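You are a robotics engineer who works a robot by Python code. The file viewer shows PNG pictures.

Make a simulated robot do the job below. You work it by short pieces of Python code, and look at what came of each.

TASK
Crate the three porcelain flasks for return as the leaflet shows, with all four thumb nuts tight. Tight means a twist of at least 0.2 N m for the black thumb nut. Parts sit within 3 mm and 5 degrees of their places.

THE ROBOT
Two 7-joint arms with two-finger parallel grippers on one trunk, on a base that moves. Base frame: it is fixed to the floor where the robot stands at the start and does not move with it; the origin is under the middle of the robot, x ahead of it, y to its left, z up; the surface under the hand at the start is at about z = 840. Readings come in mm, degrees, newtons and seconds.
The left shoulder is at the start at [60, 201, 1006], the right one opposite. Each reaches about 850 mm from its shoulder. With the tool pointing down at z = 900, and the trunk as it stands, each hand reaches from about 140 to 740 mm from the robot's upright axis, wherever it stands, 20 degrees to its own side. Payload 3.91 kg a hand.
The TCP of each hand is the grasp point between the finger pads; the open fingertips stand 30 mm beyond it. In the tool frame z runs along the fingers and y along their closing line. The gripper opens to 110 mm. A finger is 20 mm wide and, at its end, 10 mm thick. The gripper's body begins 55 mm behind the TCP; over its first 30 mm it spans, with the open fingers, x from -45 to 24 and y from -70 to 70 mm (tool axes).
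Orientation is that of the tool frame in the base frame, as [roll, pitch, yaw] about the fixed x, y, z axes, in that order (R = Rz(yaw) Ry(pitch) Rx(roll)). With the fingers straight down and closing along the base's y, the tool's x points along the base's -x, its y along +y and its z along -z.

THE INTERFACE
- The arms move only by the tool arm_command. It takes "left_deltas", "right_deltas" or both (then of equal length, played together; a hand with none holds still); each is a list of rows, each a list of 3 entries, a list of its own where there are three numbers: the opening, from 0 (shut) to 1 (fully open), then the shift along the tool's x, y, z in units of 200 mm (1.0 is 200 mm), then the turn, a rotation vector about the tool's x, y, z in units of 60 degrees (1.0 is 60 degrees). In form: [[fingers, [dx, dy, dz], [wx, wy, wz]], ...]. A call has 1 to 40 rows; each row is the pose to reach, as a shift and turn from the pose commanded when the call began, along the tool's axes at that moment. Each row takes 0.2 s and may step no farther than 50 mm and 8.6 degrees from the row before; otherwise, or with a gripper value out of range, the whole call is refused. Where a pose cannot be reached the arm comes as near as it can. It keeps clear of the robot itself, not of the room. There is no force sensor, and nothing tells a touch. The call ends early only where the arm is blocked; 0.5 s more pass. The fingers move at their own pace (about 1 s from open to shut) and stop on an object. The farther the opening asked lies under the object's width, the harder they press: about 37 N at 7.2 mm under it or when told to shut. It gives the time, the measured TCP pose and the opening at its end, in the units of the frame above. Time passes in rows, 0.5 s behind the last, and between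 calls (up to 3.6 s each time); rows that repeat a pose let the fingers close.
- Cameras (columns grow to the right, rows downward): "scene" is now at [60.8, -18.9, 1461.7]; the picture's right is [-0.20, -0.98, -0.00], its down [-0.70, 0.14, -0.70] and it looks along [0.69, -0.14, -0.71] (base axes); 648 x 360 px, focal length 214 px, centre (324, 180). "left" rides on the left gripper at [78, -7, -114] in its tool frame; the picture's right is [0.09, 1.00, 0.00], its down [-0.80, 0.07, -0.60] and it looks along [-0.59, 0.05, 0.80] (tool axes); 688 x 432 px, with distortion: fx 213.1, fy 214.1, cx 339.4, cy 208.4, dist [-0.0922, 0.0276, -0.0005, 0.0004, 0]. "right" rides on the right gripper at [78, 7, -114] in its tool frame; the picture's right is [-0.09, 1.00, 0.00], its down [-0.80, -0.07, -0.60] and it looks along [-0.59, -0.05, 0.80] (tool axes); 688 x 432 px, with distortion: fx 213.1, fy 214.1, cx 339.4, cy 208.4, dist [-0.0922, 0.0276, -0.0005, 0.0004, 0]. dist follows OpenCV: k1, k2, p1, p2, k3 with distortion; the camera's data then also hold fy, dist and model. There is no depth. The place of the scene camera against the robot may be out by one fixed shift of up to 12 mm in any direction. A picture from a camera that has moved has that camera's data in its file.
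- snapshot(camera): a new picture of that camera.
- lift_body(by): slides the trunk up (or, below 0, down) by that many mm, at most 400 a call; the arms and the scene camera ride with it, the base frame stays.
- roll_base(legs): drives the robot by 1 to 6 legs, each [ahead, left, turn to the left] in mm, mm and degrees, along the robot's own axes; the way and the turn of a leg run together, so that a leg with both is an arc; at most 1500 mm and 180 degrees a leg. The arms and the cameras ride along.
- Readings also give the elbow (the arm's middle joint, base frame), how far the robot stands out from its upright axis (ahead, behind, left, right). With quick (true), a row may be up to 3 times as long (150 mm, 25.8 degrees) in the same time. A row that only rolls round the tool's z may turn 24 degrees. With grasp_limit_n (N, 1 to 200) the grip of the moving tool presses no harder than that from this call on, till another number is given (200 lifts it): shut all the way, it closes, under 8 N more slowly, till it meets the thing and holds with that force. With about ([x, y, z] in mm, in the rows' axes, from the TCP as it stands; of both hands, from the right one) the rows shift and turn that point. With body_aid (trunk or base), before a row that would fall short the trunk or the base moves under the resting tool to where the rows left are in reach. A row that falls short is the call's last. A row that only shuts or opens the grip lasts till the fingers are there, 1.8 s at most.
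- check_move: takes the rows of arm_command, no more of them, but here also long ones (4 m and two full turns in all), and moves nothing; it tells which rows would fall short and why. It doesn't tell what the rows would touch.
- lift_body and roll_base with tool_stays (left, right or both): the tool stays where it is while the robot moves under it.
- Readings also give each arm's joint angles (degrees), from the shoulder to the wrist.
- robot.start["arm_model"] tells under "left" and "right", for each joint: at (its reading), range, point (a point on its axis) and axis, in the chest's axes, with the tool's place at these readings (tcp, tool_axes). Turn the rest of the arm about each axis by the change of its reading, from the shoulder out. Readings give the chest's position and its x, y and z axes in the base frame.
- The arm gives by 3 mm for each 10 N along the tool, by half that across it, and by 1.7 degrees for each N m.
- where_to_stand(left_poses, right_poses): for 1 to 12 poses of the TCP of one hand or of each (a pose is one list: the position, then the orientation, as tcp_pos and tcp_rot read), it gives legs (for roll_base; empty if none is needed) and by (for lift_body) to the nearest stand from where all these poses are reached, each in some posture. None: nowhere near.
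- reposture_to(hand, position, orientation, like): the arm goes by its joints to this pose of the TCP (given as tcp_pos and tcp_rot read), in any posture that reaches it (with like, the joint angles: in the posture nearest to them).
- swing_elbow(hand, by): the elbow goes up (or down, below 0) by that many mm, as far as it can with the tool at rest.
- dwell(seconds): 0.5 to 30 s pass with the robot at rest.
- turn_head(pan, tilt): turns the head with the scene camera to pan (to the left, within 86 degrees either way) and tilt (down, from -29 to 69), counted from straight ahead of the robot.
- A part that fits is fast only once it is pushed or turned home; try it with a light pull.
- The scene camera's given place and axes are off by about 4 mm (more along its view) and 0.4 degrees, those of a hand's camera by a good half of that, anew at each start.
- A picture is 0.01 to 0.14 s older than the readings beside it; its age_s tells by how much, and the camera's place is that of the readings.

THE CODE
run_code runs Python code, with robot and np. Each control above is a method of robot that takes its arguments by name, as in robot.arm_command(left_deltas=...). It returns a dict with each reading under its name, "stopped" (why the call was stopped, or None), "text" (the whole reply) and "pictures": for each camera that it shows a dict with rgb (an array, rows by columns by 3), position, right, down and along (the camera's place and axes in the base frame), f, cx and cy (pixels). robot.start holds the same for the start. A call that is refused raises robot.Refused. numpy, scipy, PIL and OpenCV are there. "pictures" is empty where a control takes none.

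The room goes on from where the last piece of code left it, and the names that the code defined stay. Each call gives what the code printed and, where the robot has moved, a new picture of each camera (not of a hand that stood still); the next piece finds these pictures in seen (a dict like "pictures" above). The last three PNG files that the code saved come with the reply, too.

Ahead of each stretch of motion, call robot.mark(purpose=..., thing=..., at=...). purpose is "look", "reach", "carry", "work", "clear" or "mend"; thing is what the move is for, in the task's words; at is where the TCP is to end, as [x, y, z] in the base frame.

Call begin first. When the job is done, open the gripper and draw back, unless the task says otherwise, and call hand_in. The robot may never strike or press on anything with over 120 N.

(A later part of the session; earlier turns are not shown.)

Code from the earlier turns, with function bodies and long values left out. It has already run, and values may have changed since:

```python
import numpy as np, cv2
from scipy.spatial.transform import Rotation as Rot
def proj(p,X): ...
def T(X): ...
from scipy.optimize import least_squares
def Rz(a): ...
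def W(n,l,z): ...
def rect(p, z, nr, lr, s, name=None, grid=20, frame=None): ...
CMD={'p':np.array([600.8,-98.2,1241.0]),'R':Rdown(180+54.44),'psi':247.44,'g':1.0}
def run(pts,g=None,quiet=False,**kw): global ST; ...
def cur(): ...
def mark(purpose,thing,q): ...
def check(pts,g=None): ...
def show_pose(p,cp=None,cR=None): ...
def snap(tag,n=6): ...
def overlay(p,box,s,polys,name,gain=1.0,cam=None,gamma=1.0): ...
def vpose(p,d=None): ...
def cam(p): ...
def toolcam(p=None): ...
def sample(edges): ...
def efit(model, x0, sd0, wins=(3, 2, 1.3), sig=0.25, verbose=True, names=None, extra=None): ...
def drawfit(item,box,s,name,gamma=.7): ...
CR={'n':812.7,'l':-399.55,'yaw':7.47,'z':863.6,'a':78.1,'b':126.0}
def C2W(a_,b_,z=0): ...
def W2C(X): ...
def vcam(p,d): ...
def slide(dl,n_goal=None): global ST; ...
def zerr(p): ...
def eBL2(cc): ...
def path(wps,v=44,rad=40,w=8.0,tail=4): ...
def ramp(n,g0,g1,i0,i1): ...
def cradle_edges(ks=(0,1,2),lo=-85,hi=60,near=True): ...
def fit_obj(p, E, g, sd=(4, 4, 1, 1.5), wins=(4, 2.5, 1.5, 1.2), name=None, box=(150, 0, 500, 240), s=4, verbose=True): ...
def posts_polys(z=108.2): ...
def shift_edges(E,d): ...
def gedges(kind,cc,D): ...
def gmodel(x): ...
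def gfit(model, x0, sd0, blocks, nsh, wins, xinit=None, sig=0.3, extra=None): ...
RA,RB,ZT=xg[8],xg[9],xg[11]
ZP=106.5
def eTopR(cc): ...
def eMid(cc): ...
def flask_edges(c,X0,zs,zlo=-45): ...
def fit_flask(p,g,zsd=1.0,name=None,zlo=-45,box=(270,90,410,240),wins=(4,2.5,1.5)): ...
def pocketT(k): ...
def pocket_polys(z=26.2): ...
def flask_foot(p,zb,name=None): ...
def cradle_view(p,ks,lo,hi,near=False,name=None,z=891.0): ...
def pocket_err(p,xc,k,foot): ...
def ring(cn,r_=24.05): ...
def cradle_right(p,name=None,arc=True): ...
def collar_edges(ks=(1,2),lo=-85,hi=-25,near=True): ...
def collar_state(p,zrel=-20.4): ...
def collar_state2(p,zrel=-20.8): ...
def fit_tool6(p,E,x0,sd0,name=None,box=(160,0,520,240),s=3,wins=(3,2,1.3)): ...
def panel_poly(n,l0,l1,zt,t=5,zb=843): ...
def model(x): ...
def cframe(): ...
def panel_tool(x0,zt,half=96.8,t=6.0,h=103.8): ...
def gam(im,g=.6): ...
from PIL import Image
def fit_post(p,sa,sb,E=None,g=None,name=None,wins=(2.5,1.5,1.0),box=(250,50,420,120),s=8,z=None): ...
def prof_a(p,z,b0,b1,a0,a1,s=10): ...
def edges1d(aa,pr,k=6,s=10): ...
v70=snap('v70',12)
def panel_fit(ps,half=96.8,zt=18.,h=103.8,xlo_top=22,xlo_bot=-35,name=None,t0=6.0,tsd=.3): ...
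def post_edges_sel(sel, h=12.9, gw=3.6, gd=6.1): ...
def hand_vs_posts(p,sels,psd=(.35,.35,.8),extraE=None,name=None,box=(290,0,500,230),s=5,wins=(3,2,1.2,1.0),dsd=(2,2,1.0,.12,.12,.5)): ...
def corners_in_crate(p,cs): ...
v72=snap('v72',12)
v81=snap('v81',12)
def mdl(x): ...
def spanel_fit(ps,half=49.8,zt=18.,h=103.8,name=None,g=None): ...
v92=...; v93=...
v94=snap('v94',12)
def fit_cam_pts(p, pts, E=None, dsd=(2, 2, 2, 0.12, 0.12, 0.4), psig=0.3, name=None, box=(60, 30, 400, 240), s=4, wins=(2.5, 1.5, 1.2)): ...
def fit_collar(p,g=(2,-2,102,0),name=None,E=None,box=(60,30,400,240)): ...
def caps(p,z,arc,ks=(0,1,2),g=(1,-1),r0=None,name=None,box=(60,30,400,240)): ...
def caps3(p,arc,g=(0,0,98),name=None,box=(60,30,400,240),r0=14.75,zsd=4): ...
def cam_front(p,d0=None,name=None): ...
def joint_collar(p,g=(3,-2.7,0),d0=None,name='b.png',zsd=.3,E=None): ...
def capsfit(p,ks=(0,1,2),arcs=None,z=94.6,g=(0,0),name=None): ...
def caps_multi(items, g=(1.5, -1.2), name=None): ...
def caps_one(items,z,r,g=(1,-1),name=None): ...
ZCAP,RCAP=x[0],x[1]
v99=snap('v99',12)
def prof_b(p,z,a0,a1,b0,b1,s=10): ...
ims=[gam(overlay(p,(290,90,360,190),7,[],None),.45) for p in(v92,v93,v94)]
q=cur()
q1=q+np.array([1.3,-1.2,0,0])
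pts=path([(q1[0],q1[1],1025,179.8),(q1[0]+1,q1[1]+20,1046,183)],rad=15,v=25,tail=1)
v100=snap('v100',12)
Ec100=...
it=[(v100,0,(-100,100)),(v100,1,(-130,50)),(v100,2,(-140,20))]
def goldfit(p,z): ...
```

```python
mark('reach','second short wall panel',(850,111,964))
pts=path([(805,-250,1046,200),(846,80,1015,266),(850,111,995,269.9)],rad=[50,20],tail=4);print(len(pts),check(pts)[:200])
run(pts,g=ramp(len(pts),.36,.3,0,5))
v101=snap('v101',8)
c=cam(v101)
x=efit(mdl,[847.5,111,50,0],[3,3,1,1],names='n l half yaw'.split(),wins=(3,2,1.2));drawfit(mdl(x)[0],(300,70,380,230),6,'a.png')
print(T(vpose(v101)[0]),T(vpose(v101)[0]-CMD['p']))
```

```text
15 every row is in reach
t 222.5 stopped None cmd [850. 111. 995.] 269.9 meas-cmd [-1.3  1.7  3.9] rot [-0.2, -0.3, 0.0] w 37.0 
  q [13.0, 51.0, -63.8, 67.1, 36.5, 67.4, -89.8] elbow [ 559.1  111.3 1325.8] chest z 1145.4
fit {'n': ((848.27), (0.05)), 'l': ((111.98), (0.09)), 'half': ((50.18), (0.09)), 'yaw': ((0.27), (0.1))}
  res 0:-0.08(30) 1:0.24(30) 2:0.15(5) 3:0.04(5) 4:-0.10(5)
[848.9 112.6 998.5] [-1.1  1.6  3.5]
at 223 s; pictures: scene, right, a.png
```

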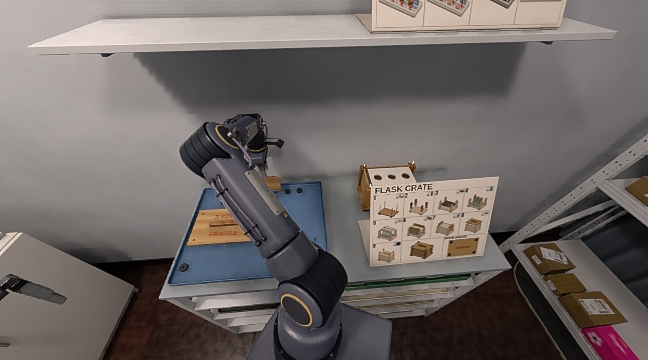

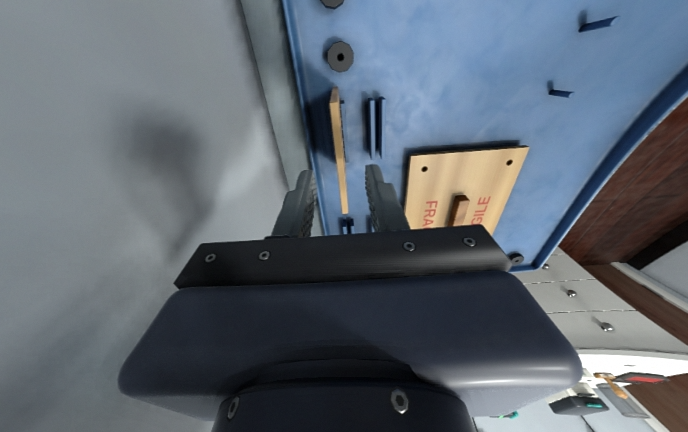

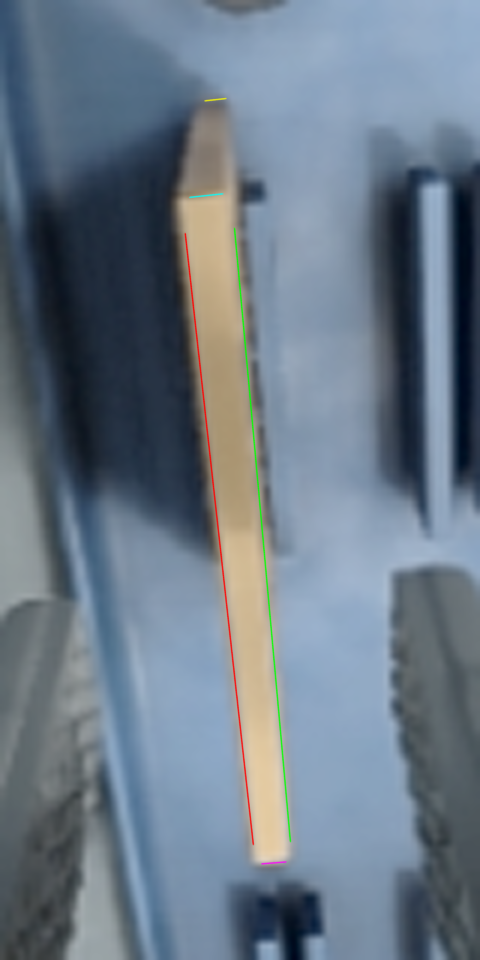

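```python
tgt=(850.2,110.9,965.3,270.1)
pts=path([tgt],v=16,tail=1)
run(pts+[np.array(tgt)],g=ramp(len(pts),.28,.16,0,len(pts)-1)+[0.0],grasp_limit_n=30)
v102=snap('v102',10);show_pose(v102);print(T(vpose(v102)[0]))
cs102=spanel_fit([v102],zt=19.5,name='a.png')
pts=path([(850.2,110.9,1012,270.1),(815,20,1078,258),(793,-270,1124,186),(793,-330,1124,179.8)],rad=[14,50,15],tail=3,v=42);print(len(pts),check(pts)[:200])
```

```text
t 224.5 stopped None cmd [850.2 110.9 965.3] 270.1 meas-cmd [-1.6  1.5  1.8] rot [-0.2, -0.2, -0.1] w 4.7 
  q [14.8, 53.2, -61.5, 68.0, 37.6, 63.9, -90.6] elbow [ 568.1  116.1 1311. ] chest z 1145.4
cam-derived tcp-cmd [-1.2  1.8  3.1] rotvec(n,l,z) [-0.2, 0.24, -0.16]
[848.8 112.5 967.8]
fit {'x0': ((0.67), (0.08)), 'y0': ((-0.28), (0.09)), 'rx': ((0.22), (0.09)), 'ry': ((-0.05), (0.08)), 'rz': ((-0.24), (0.13)), 't': ((5.41), (0.19))}
  res 0:-0.00(20) 1:0.03(30) 2:-0.03(6) 3:0.01(4) 4:0.03(14)
bottom corners (tool) [[50.38, -0.9, 123.34], [-49.22, -0.48, 123.26]]
17 every row is in reach
at 225 s; pictures: scene, right, a.png
```

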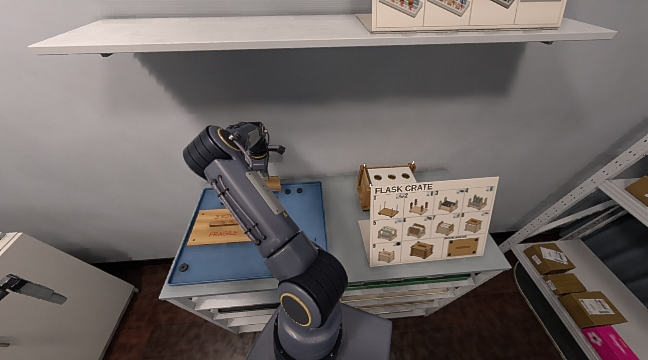

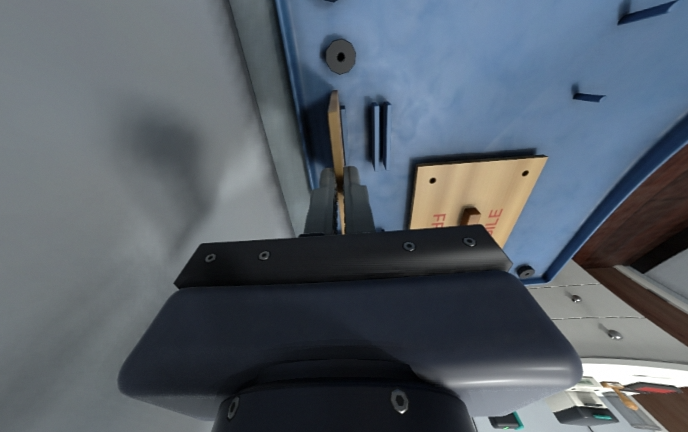

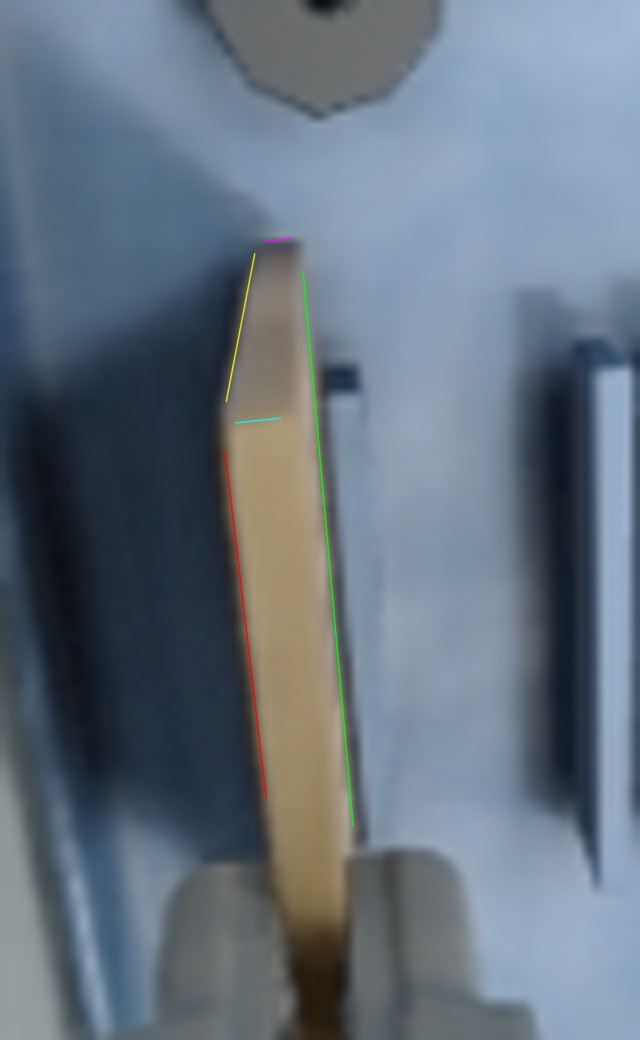

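```python
mark('carry','second short wall panel',(793,-513.5,999))
pts=path([(850.2,110.9,1012,270.1),(815,20,1078,258),(793,-270,1127,187),(793,-335,1128,179.8)],rad=[14,50,15],tail=2,v=42)
run(pts)
slide(-130,n_goal=133.5)
v103=snap('v103',12);show_pose(v103)
overlay(v103,(200,20,560,240),4,posts_polys(ZP),'a.png',cam=cam(v103),gamma=.7)
```

```text
t 228.2 stopped None cmd [ 793. -335. 1128.] 179.8 meas-cmd [-1.8  3.4  4. ] rot [0.2, 0.2, 0.1] w 4.7 
  q [57.6, 34.7, -78.6, 64.4, 46.3, 87.6, -55.2] elbow [ 609.3  -77.9 1347.4] chest z 1144.5
chest [ 134.2  -52.7 1144.5] -> [ 135.1 -180.7 1145.5] heading 54.25 54.23
t 230.0 stopped None cmd [ 793.8 -463.3 1128. ] 179.78 meas-cmd [-3.8  3.3  4. ] rot [0.2, 0.2, np.float64(0.12)] w 4.7 
  q [57.5, 34.7, -78.6, 64.4, 46.3, 87.6, -55.1] elbow [ 610.2 -205.  1350.4] chest z 1145.5
cam-derived tcp-cmd [-2.9  1.6  3.4] rotvec(n,l,z) [-0.22, -0.07, 0.11]
at 230 s; pictures: scene, right, left, a.png
```

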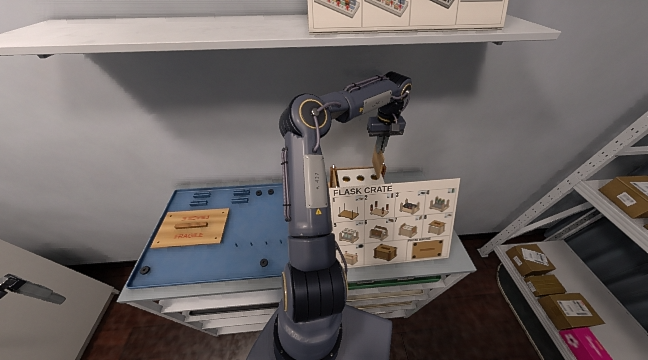

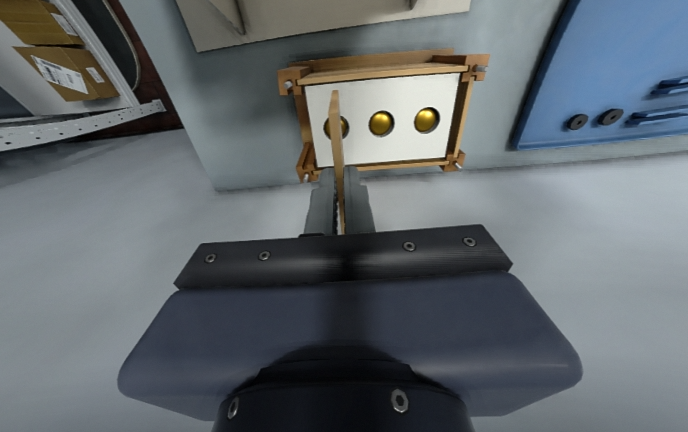

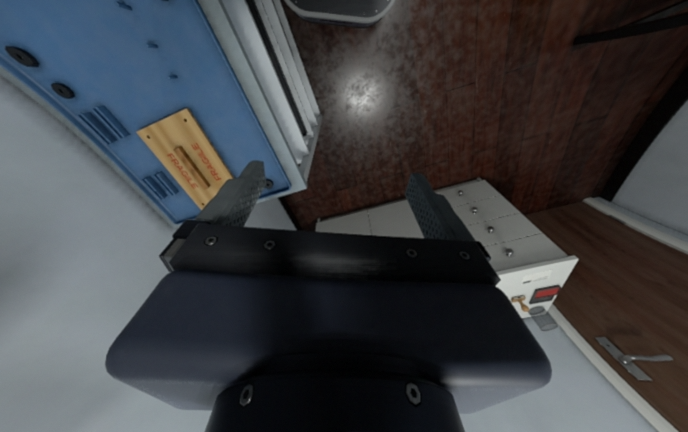

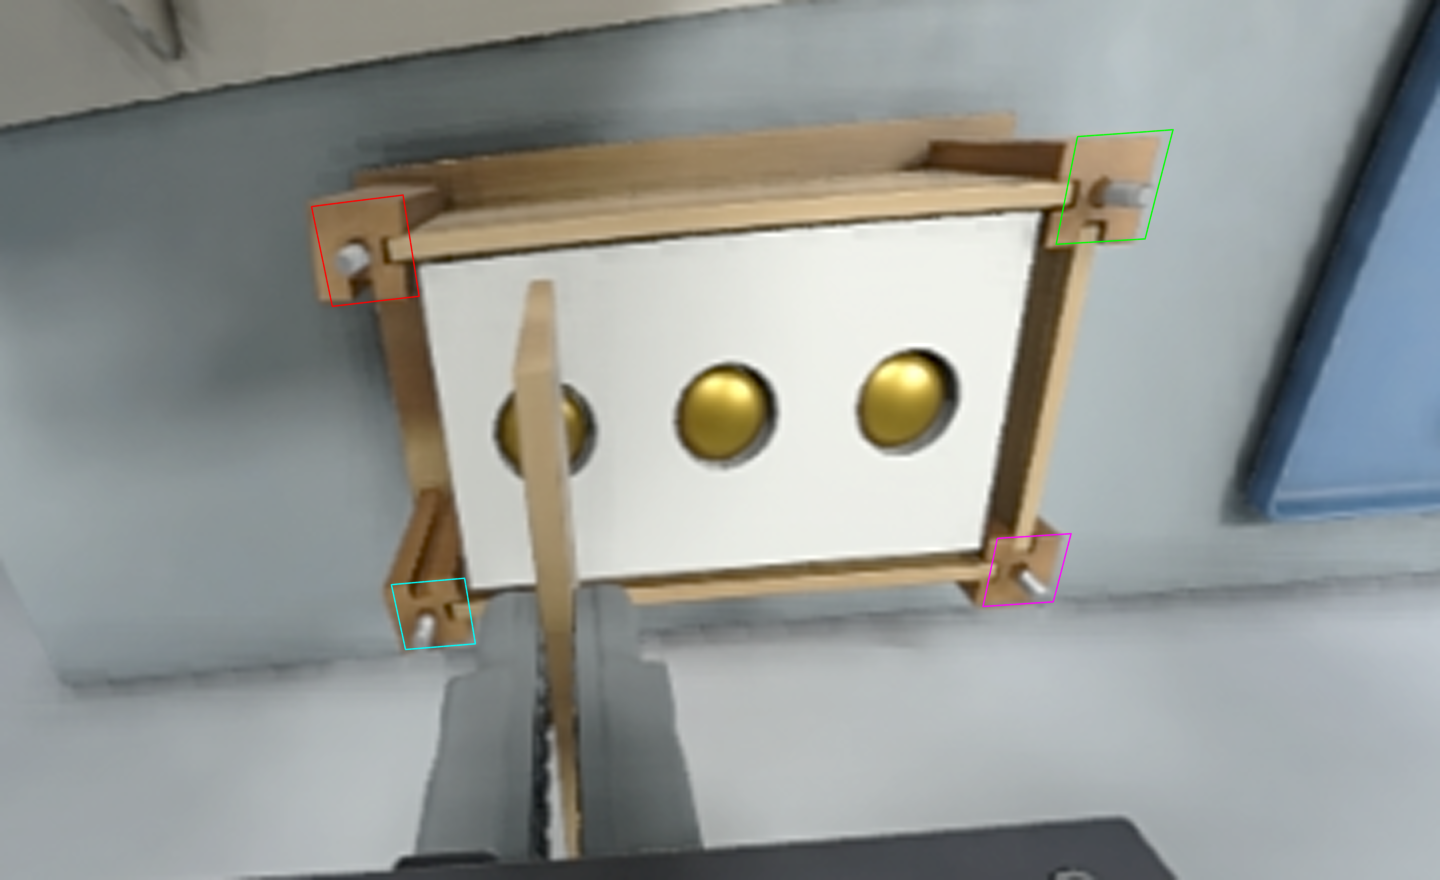

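```python
E=[('c',(sa*RA,sb*RB,ZT),1.95,0,360,10) for sa,sb in[(-1,1),(-1,-1)]]+[('s',(-CR['a'],-118,0),(-CR['a'],118,0),24),('s',(-20,-CR['b'],0),(40,-CR['b'],0),10),('s',(-76,CR['b'],0),(-68,CR['b'],0),3)]
selA=[(-1,1,['A','B','a','gl']),(1,1,['A','B','gs']),(-1,-1,['B','a','b','gl']),(1,-1,['A','B','gs','a'])]
PO={(1,1):np.array([0,0,0.]),(-1,1):np.array([0,.3,0.]),(1,-1):np.array([.3,0,5.]),(-1,-1):np.array([-.3,.3,-5.])}
v103['d']=np.r_[W(0,2,1),0,0,0]
def hand_vs_posts2(p,sels,d0,**k):
    # start from d0
    keep=p['mp'];p['mp']=vpose(p,np.array(d0));p.pop('d',None)
    po=hand_vs_posts(p,sels,**k);pose=vpose(p);p['mp']=keep
    p['d']=np.r_[pose[0]-keep[0],np.degrees(Rot.from_matrix(pose[1]@keep[1].T).as_rotvec())];return po
po=hand_vs_posts2(v103,selA,np.r_[W(0,2,1),0,0,0],psd=(.5,.5,4),extraE=E,name='a.png',box=(260,35,510,195),s=6,dsd=(2,2,2,.15,.15,.5),wins=(2.5,1.5,1.2,1.))
print(T(vpose(v103)[0]-CMD['p']),W2C(vpose(v103)[0]))
c=cam(v103)
ims=[gam(rect(c,CR['z']+ZP,(sa*58-20,sa*58+20),(sb*105-20,sb*105+20),12,None,grid=10,frame=cframe()),.9) for sa,sb in[(1,1),(1,-1),(-1,1),(-1,-1)]]
Image.fromarray(np.vstack([np.hstack(ims[:2]),np.hstack(ims[2:])])).save('b.png')
print(goldfit(v103,97.5))
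```

```text
fit {'dx': ((0.02), (0.31)), 'dy': ((0.97), (0.32)), 'dz': ((-0.31), (0.26)), 'rx': ((-0.1), (0.08)), 'ry': ((0.01), (0.07)), 'rz': ((0.13), (0.05)), '(-1, 1)a': ((0.1), (0.15)), '(-1, 1)b': ((0.1), (0.19)), '(-1, 1)y': ((-1.51), (0.52)), '(1, 1)a': ((0.46), (0.24)), '(1, 1)b': ((-0.04), (0.23)), '(1, 1)y': ((-0.38), (0.99)), '(-1, -1)a': ((-0.51), (0.18)), '(-1, -1)b': ((0.17), (0.14)), '(-1, -1)y': ((-5.89), (0.43)), '(1, -1)a': ((0.47), (0.22)), '(1, -1)b': ((0.02), (0.19)), '(1, -1)y': ((6.14), (0.64))}
  res 0:0.22(10) 1:-0.00(9) 2:0.35(4) 3:-0.25(4) 4:-0.04(3) 5:0.14(2) 6:- 7:-0.01(9) 8:0.05(9) 9:- 10:-0.05(3) 11:1.08(1) 12:0.07(10) 13:0.03(4) 14:0.10(4) 15:0.07(4) 16:-0.11(4) 17:-0.01(4) 18:-0.51(3) 19:0.10(1) 20:-0.43(9) 21:-0.02(10) 22:0.25(4) 23:-0.02(3) 24:-0.09(3) 25:-0.10(3) 26:0.04(4) 27:0.24(9) 28:-0.04(7) 29:0.05(23) 30:0.02(10) 31:-0.17(3)
[-3.6  5.4  4.4] [ -0.3 -51.3 267.4]
[[-1.41, 1.28, 14.8], [-0.84, 0.93, 15.05], [0.52, -0.43, 15.38]]
at 230 s; pictures: a.png, b.png
```

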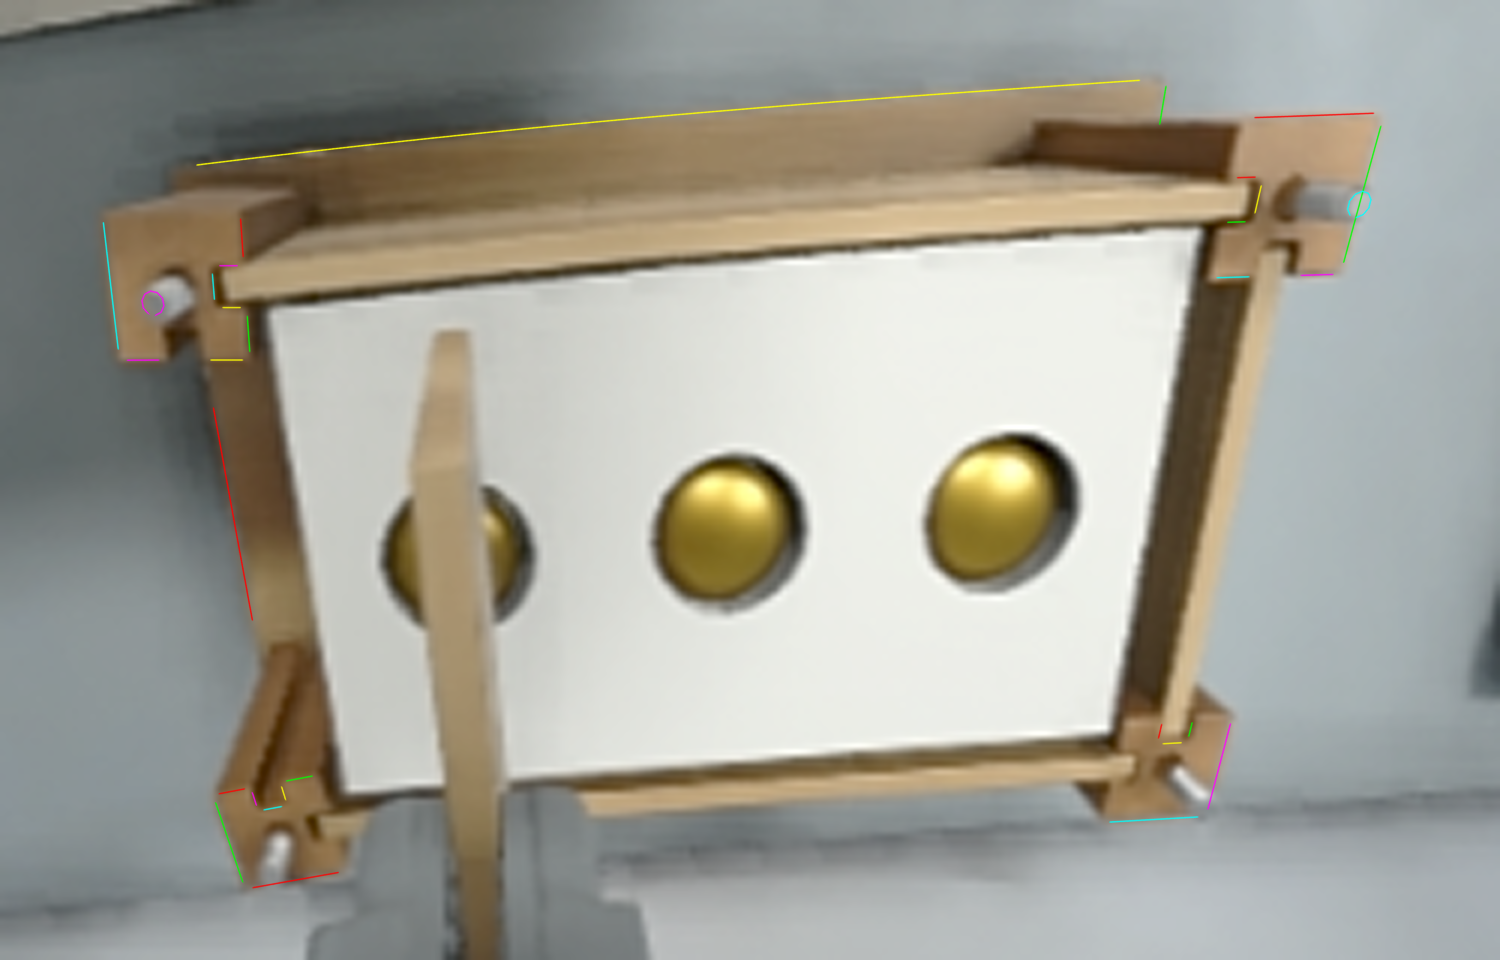

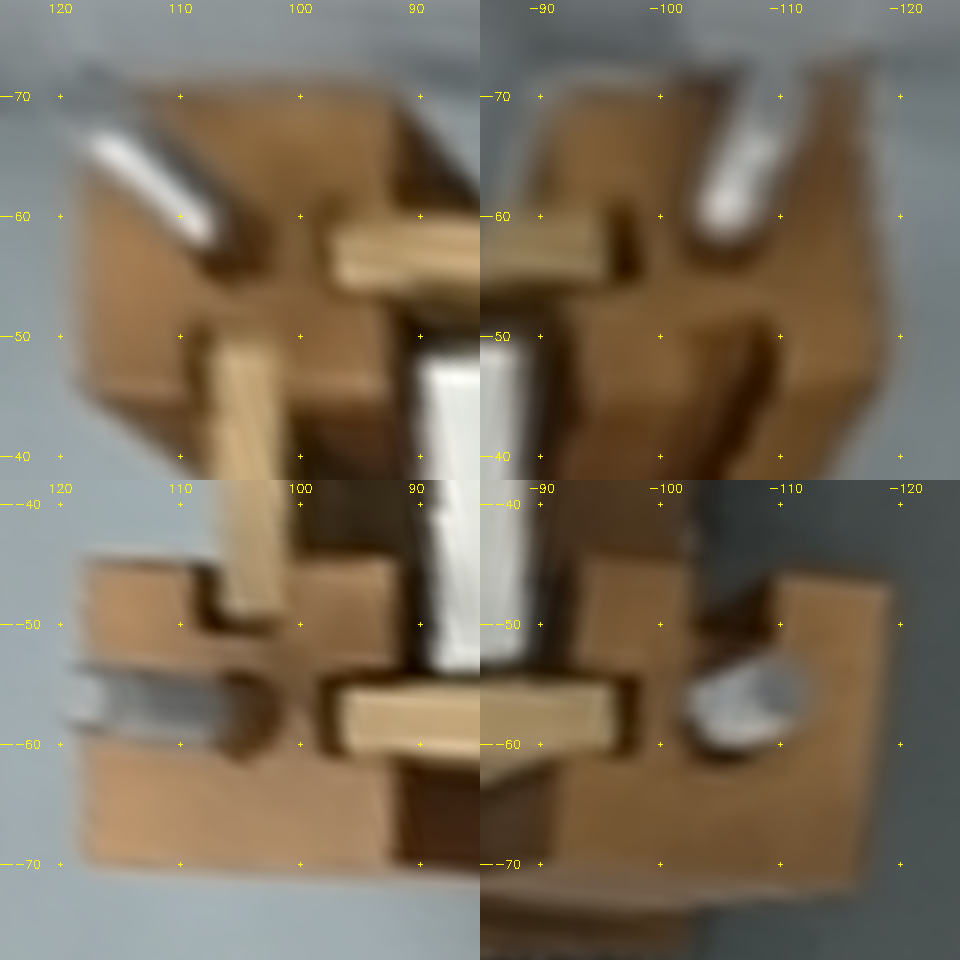

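```python
pts=path([(794.3,-516,1120,179.7),(794.3,-516,1101.5,179.7)],rad=10,v=30,tail=3);print(len(pts),check(pts)[:100])
run(pts)
v104=snap('v104',12)
cs104=spanel_fit([v104],zt=19.5,g=[.6,0,0,0,-.2,5.7]);csb=spanel_fit([v102,v103,v104],zt=19.5,g=[.6,0,0,0,-.2,5.7])
PO.update(po)
ER=[('c',(-RA,-RB,ZT),1.95,0,360,10),('s',(-CR['a'],-118,0),(-CR['a'],118,0),24),('s',(-72,-CR['b'],0),(60,-CR['b'],0),16)]
selR=[(-1,-1,['B','a','b','gl']),(-1,1,['A','B','a']),(1,1,['A','B'])]
po2=hand_vs_posts2(v104,selR,np.r_[W(0,2.5,.7),0,0,0],psd=(.2,.2,.6),extraE=ER,name='a.png',box=(290,40,560,200),s=5,dsd=(2,2,2,.12,.12,.5),wins=(3,1.5,1.2,1.))
corners_in_crate(v104,csb);print(T(vpose(v104)[0]-CMD['p']))
Image.fromarray(gam(rect(cam(v104),CR['z']+ZP,(-76,-30),(-128,-82),20,None,grid=5,frame=cframe()),.8)).save('c.png')
```

```text
5 every row is in reach
t 231.3 stopped None cmd [ 794.3 -516.  1101.5] 179.7 meas-cmd [-3.2  2.6  3.1] rot [0.2, 0.2, 0.2] w 4.7 
  q [71.2, 39.3, -71.9, 57.4, 50.5, 88.1, -58.4] elbow [ 625.1 -249.  1319.7] chest z 1145.5
fit {'x0': ((0.29), (0.06)), 'y0': ((0.11), (0.09)), 'rx': ((0.28), (0.08)), 'ry': ((0.21), (0.07)), 'rz': ((-0.11), (0.12)), 't': ((5.95), (0.15))}
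  res 0:-0.12(19) 1:-0.01(30) 2:-0.03(6) 3:0.02(4) 4:0.07(14)
bottom corners (tool) [[50.47, -0.5, 123.12], [-49.13, -0.31, 123.48]]
fit {'x0': ((0.36), (0.05)), 'y0': ((-0.17), (0.06)), 'rx': ((0.2), (0.05)), 'ry': ((0.14), (0.05)), 'rz': ((0.0), (0.08)), 't': ((5.87), (0.11))}
  res 0:0.03(20) 1:0.38(24) 2:0.70(6) 3:-0.02(4) 4:0.26(14)
  res 0:0.11(20) 1:-0.03(28) 2:-0.12(6) 3:-0.02(4) 4:-0.05(14)
  res 0:-0.32(20) 1:-0.14(30) 2:-0.19(6) 3:0.09(4) 4:-0.00(14)
bottom corners (tool) [[50.41, -0.52, 123.18], [-49.19, -0.53, 123.42]]
Traceback (most recent call last):
  File "code153", line 9, in <module>
    po2=hand_vs_posts2(v104,selR,np.r_[W(0,2.5,.7),0,0,0],psd=(.2,.2,.6),extraE=ER,name='a.png',box=(290,40,560,200),s=5,dsd=(2,2,2,.12,.12,.5),wins=(3,1.5,1.2,1.))
  File "code152", line 8, in hand_vs_posts2
    keep=p['mp'];p['mp']=vpose(p,np.array(d0));p.pop('d',None)
         ~^^^^^^
KeyError: 'mp'
at 231 s; pictures: scene, right
```

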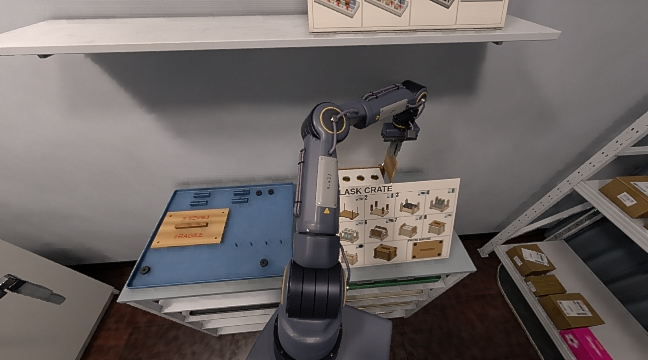

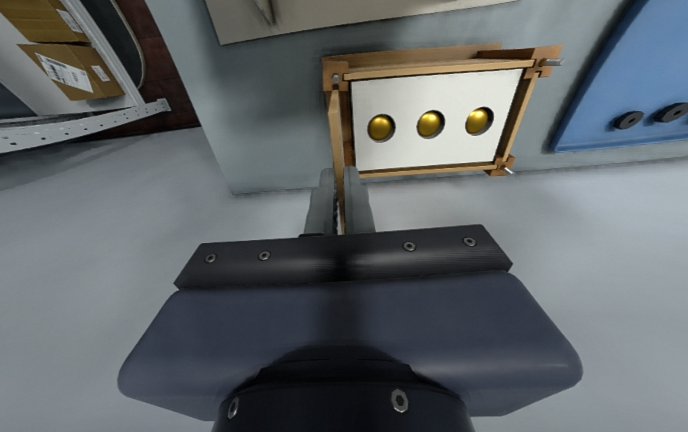

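```python
def hand_vs_posts2(p,sels,d0,**k):
    vpose(p);keep=p['mp'];p['mp']=vpose(p,np.array(d0));p.pop('d',None)
    po=hand_vs_posts(p,sels,**k);pose=vpose(p);p['mp']=keep
    p['d']=np.r_[pose[0]-keep[0],np.degrees(Rot.from_matrix(pose[1]@keep[1].T).as_rotvec())];return po
po2=hand_vs_posts2(v104,selR,np.r_[W(0,2.5,.7),0,0,0],psd=(.2,.2,.6),extraE=ER,name='a.png',box=(290,30,580,190),s=5,dsd=(2,2,2,.12,.12,.5),wins=(3,1.5,1.2,1.))
corners_in_crate(v104,csb);print(T(vpose(v104)[0]-CMD['p']))
Image.fromarray(gam(rect(cam(v104),CR['z']+ZP,(-76,-30),(-128,-82),20,None,grid=5,frame=cframe()),.8)).save('c.png')
```

```text
fit {'dx': ((0.43), (0.23)), 'dy': ((-0.24), (0.38)), 'dz': ((0.85), (0.35)), 'rx': ((-0.2), (0.1)), 'ry': ((-0.01), (0.06)), 'rz': ((0.04), (0.04)), '(-1, -1)a': ((-0.5), (0.13)), '(-1, -1)b': ((0.14), (0.16)), '(-1, -1)y': ((-5.82), (0.36)), '(-1, 1)a': ((0.19), (0.14)), '(-1, 1)b': ((0.03), (0.17)), '(-1, 1)y': ((-0.96), (0.41)), '(1, 1)a': ((0.44), (0.16)), '(1, 1)b': ((-0.08), (0.17)), '(1, 1)y': ((-0.53), (0.55))}
  res 0:-0.04(10) 1:-0.01(4) 2:0.11(4) 3:0.31(4) 4:0.22(4) 5:-0.17(4) 6:-0.58(3) 7:-0.19(1) 8:0.13(10) 9:-0.09(9) 10:0.28(4) 11:-0.31(4) 12:0.03(10) 13:-0.06(8) 14:-0.52(9) 15:0.02(24) 16:0.09(12)
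corners (a,b,z-ZP) [[-48.07, -106.24, 12.38], [51.53, -105.98, 12.48]]
[-2.   4.7  5.8]
at 231 s; pictures: a.png, c.png
```

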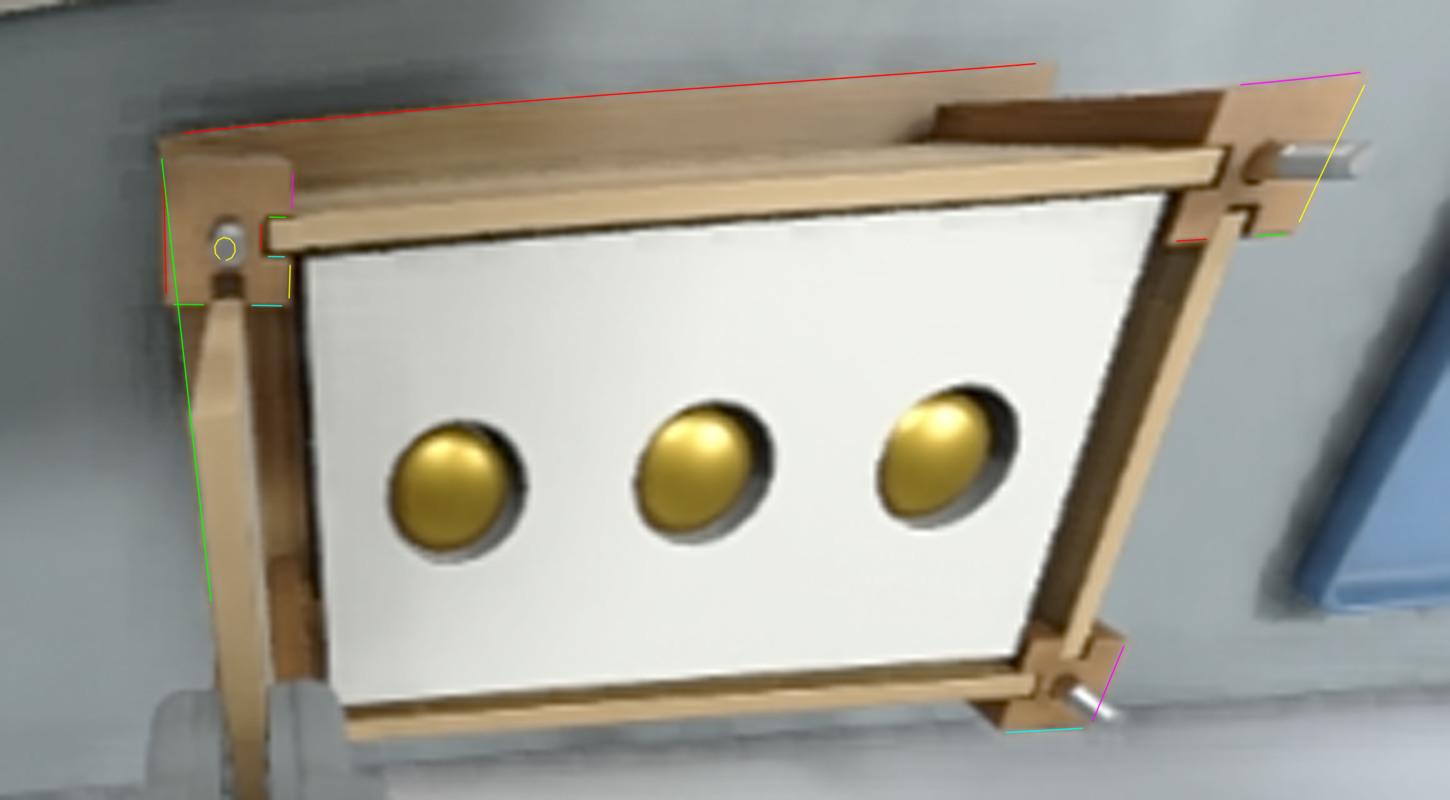

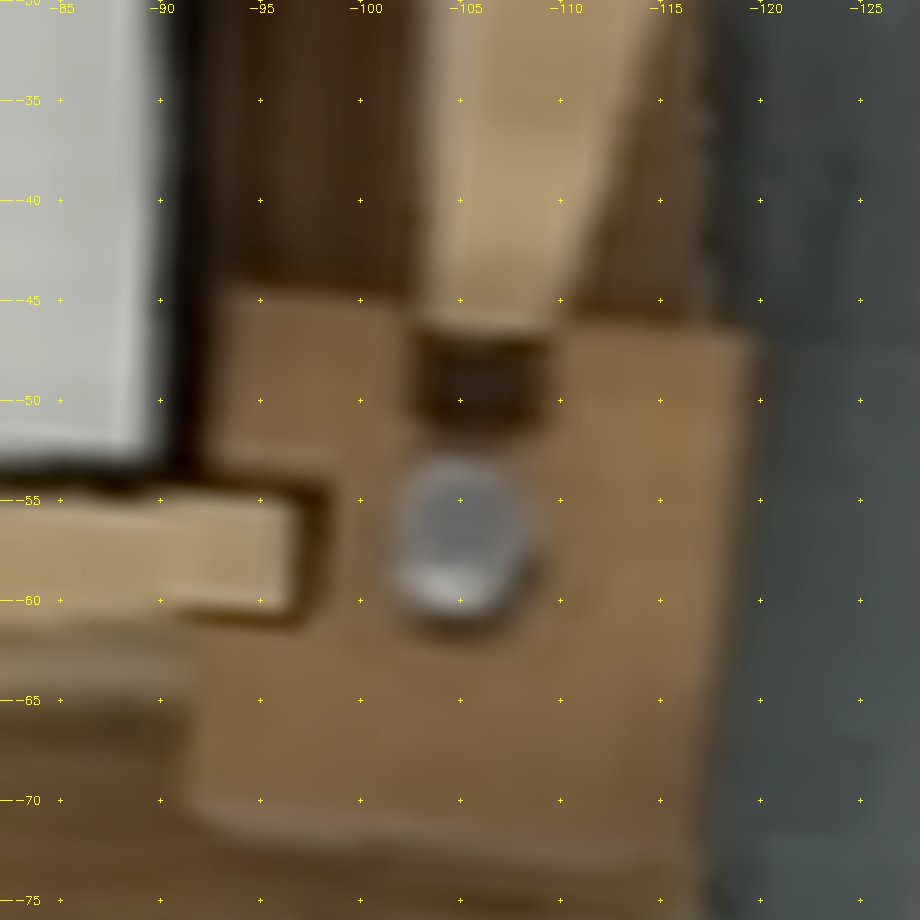

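```python
q=cur()
run(path([(q[0]-1.0,q[1]-.1,q[2]-8.7,q[3]-.2)],v=6,tail=1))
v105=snap('v105',12)
po2=hand_vs_posts2(v105,selR,v104['d'],psd=(.2,.2,.6),extraE=ER[1:],name=None,dsd=(2,2,2,.1,.1,.5),wins=(3,1.5,1.2,1.))
corners_in_crate(v105,csb);print(T(vpose(v105)[0]-CMD['p']))
Image.fromarray(gam(rect(cam(v105),CR['z']+ZP,(-76,-30),(-128,-82),20,None,grid=5,frame=cframe()),.8)).save('c.png')
```

```text
t 232.1 stopped None cmd [ 793.3 -516.1 1092.8] 179.5 meas-cmd [-4.3  2.8  5.6] rot [0.2, 0.2, 0.3] w 4.7 
  q [70.7, 39.5, -71.7, 59.1, 50.4, 86.7, -59.0] elbow [ 628.4 -245.2 1320.1] chest z 1145.5
fit {'dx': ((-0.56), (0.32)), 'dy': ((-0.0), (0.41)), 'dz': ((-0.07), (0.4)), 'rx': ((-0.12), (0.12)), 'ry': ((0.08), (0.08)), 'rz': ((0.05), (0.05)), '(-1, -1)a': ((-0.58), (0.17)), '(-1, -1)b': ((0.07), (0.19)), '(-1, -1)y': ((-5.64), (0.37)), '(-1, 1)a': ((0.26), (0.17)), '(-1, 1)b': ((0.02), (0.17)), '(-1, 1)y': ((-1.02), (0.44)), '(1, 1)a': ((0.33), (0.19)), '(1, 1)b': ((0.04), (0.19)), '(1, 1)y': ((0.02), (0.63))}
  res 0:0.03(10) 1:0.01(4) 2:0.10(4) 3:0.31(4) 4:0.14(4) 5:-0.24(4) 6:-0.32(2) 7:-0.65(1) 8:0.13(10) 9:-0.02(8) 10:0.31(4) 11:-0.40(4) 12:0.08(10) 13:-0.04(9) 14:0.01(24) 15:0.19(12)
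corners (a,b,z-ZP) [[-51.02, -106.12, 5.01], [48.58, -105.91, 5.05]]
[-3.8  5.2  7.1]
at 232 s; pictures: scene, right, c.png
```

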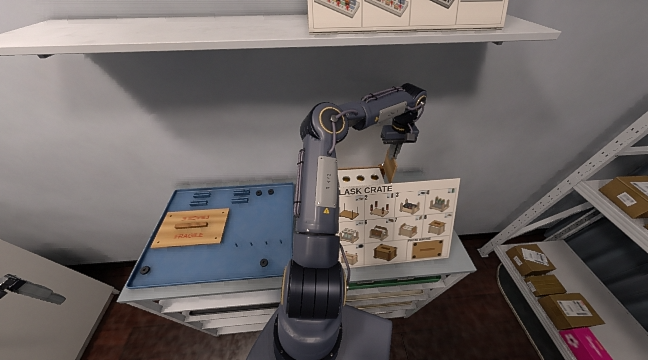

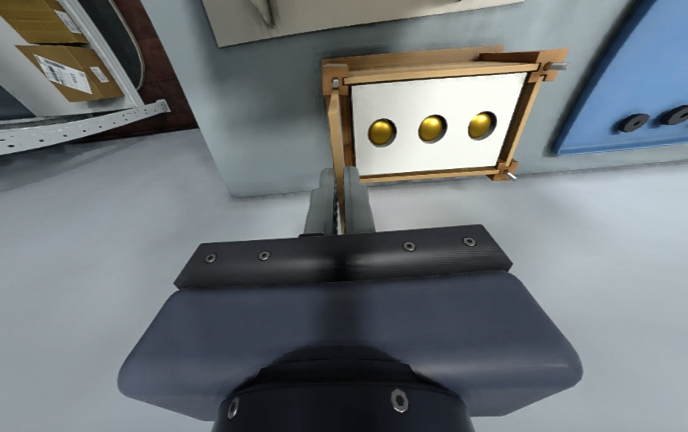

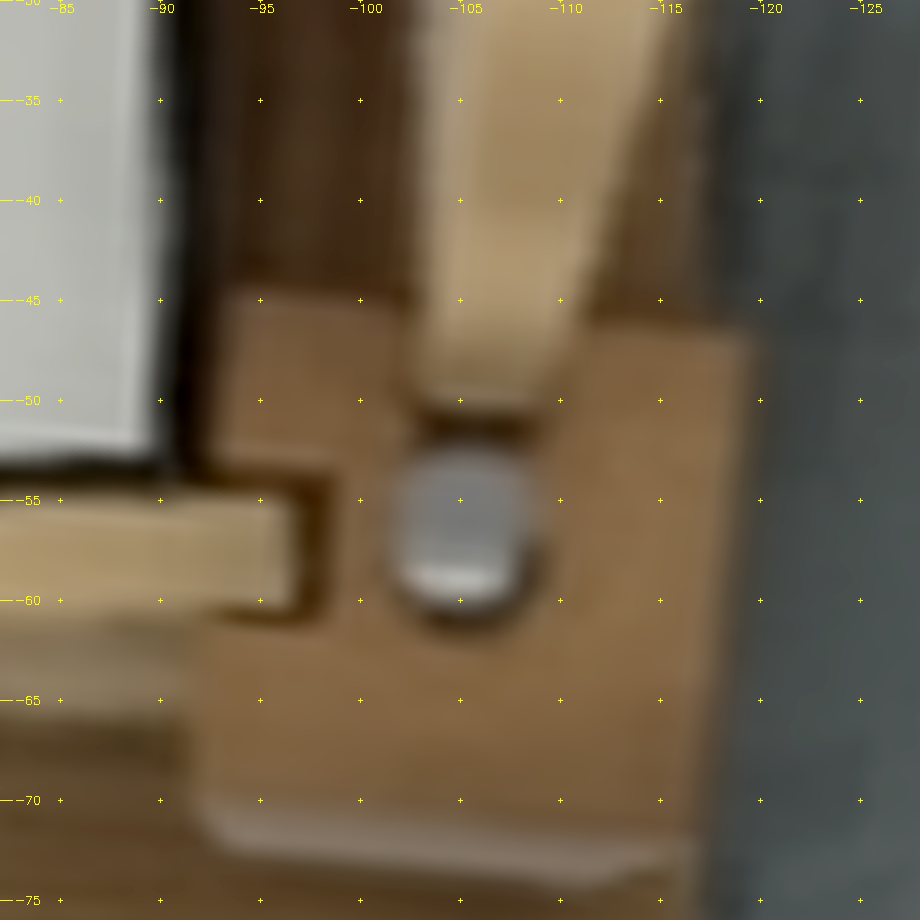

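```python
q=cur()
run([q+np.array(d) for d in[(.7,-.1,-2.0,-.15),(.7,-.1,-4.3,-.15),(.7,-.1,-6.3,-.15),(.7,-.1,-8.0,-.15)]])
v106=snap('v106',12)
po2=hand_vs_posts2(v106,selR,v105['d'],psd=(.2,.2,.6),extraE=ER[1:],name=None,dsd=(2,2,2,.1,.1,.5),wins=(3,1.5,1.2,1.))
corners_in_crate(v106,csb);print(T(vpose(v106)[0]-CMD['p']),zerr(v106))
i1=overlay(v105,(305,55,365,125),11,panel_tool(.4,19.5,49.8),None,cam=toolcam(v70),gamma=.8)
i2=overlay(v106,(305,55,365,125),11,panel_tool(.4,19.5,49.8),None,cam=toolcam(v70),gamma=.8)
Image.fromarray(np.hstack([i1,i2])).save('a.png')
```

```text
t 233.2 stopped None cmd [ 794.  -516.2 1084.8] 179.35 meas-cmd [-3.6  2.4  5.5] rot [0.2, 0.0, 0.05] w 4.7 
  q [70.6, 40.2, -71.3, 59.4, 50.7, 85.8, -58.5] elbow [ 627.4 -246.  1315.6] chest z 1145.5
fit {'dx': ((0.12), (0.29)), 'dy': ((0.33), (0.29)), 'dz': ((0.1), (0.37)), 'rx': ((-0.03), (0.09)), 'ry': ((-0.0), (0.07)), 'rz': ((-0.11), (0.05)), '(-1, -1)a': ((-0.61), (0.17)), '(-1, -1)b': ((0.21), (0.18)), '(-1, -1)y': ((-5.6), (0.36)), '(-1, 1)a': ((0.33), (0.16)), '(-1, 1)b': ((0.02), (0.17)), '(-1, 1)y': ((-1.12), (0.39)), '(1, 1)a': ((0.42), (0.16)), '(1, 1)b': ((-0.07), (0.17)), '(1, 1)y': ((-0.16), (0.56))}
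  res 0:-0.01(10) 1:-0.11(4) 2:0.02(4) 3:0.24(3) 4:0.17(4) 5:-0.06(4) 6:0.09(1) 7:-0.63(1) 8:0.21(10) 9:-0.04(8) 10:0.35(4) 11:-0.33(4) 12:0.04(10) 13:-0.11(9) 14:0.02(23) 15:0.38(11)
corners (a,b,z-ZP) [[-49.52, -105.84, -3.01], [50.07, -106.51, -3.17]]
[-2.8  5.2  6.9] 5.353042483941181
at 233 s; pictures: scene, right, a.png
```

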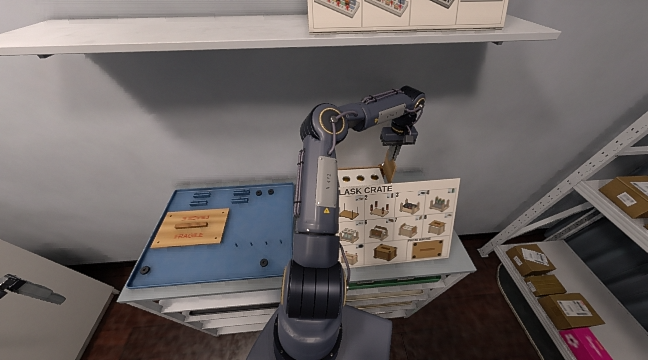

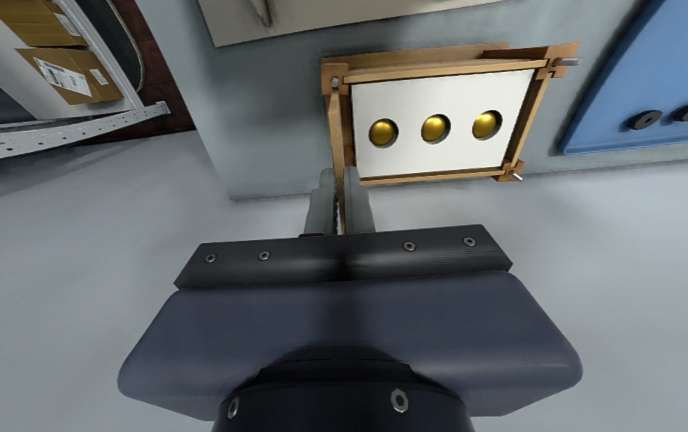

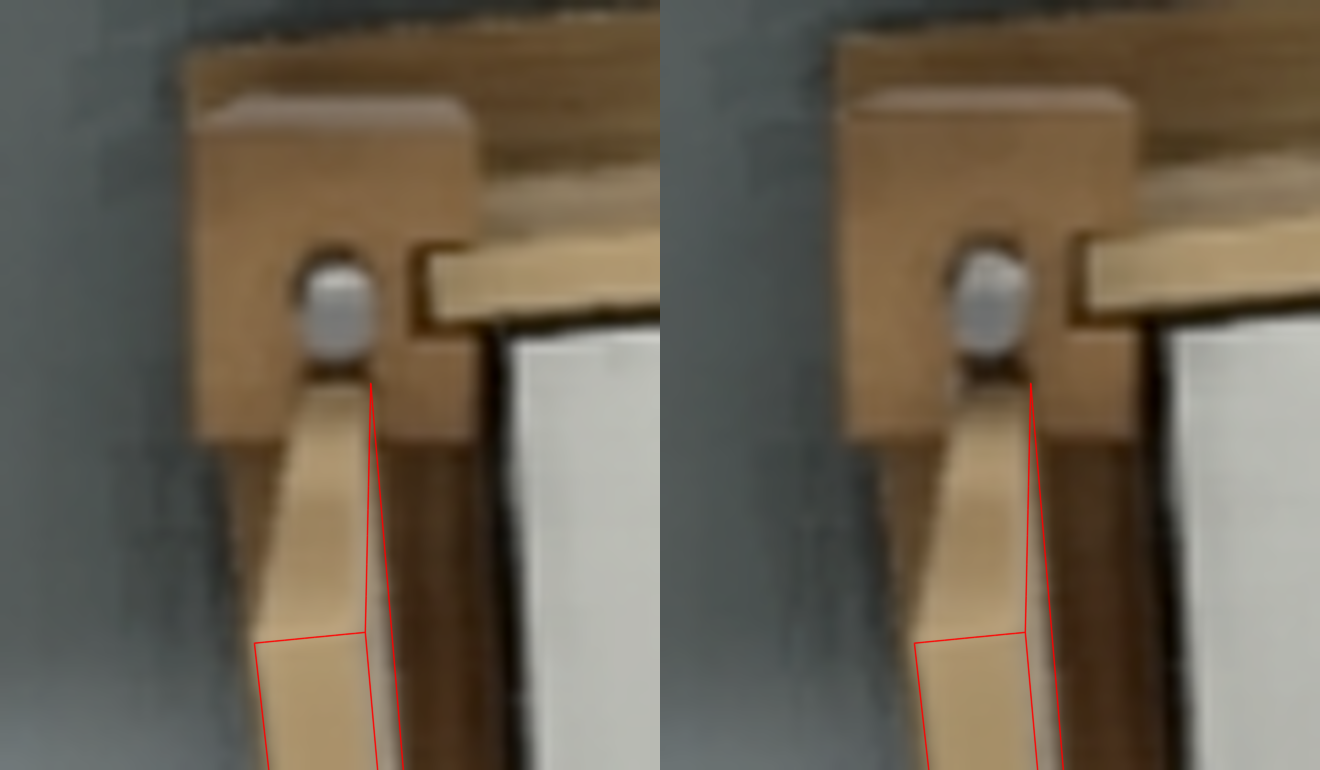

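```python
q=cur()
run(path([(q[0],q[1]+.3,1074,179.5),(q[0]-.2,q[1]+2.0,1050,179.65)],v=9,rad=5,tail=1))
v107=snap('v107',12);print(zerr(v107))
PO2=dict(PO);PO[(-1,-1)]=np.array([-.3,.5,-1.5])
po2=hand_vs_posts2(v107,[(-1,-1,['B','a','b','gl'])],v106['d'],psd=(.6,.6,4),extraE=ER+[('c',(-RA,RB,ZT),1.95,0,360,10)],name='a.png',box=(290,30,660,200),s=4,dsd=(2,2,2,.1,.1,.5),wins=(3,1.5,1.2,1.))
corners_in_crate(v107,csb);print(T(vpose(v107)[0]-CMD['p']))
Image.fromarray(np.hstack([gam(rect(cam(v107),CR['z']+ZP,(-76,-30),(-128,-82),16,None,grid=5,frame=cframe()),.8),gam(rect(cam(v107),CR['z'],(30,76),(-128,-82),16,None,grid=5,frame=cframe()),.7)])).save('c.png')
```

```text
t 234.8 stopped None cmd [ 793.8 -514.2 1050. ] 179.65 meas-cmd [-3.3  3.2  2.8] rot [0.3, -0.1, 0.25] w 4.7 
  q [69.8, 42.9, -70.9, 62.9, 52.6, 81.6, -60.6] elbow [ 636.6 -240.7 1304.1] chest z 1145.8
3.5238661465084533
fit {'dx': ((-0.44), (0.23)), 'dy': ((-0.61), (0.24)), 'dz': ((-1.48), (0.21)), 'rx': ((0.15), (0.08)), 'ry': ((-0.16), (0.06)), 'rz': ((0.07), (0.04)), '(-1, -1)a': ((-0.05), (0.19)), '(-1, -1)b': ((1.45), (0.15)), '(-1, -1)y': ((-1.5), (0.4))}
  res 0:0.12(10) 1:0.05(4) 2:0.39(4) 3:0.14(4) 4:-0.16(4) 5:- 6:- 7:-0.51(3) 8:-0.44(9) 9:0.01(22) 10:-0.08(11) 11:-0.17(9)
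corners (a,b,z-ZP) [[-50.38, -103.96, -41.14], [49.22, -103.74, -41.27]]
[-3.5  5.3  3.6]
at 235 s; pictures: scene, right, a.png, c.png
```

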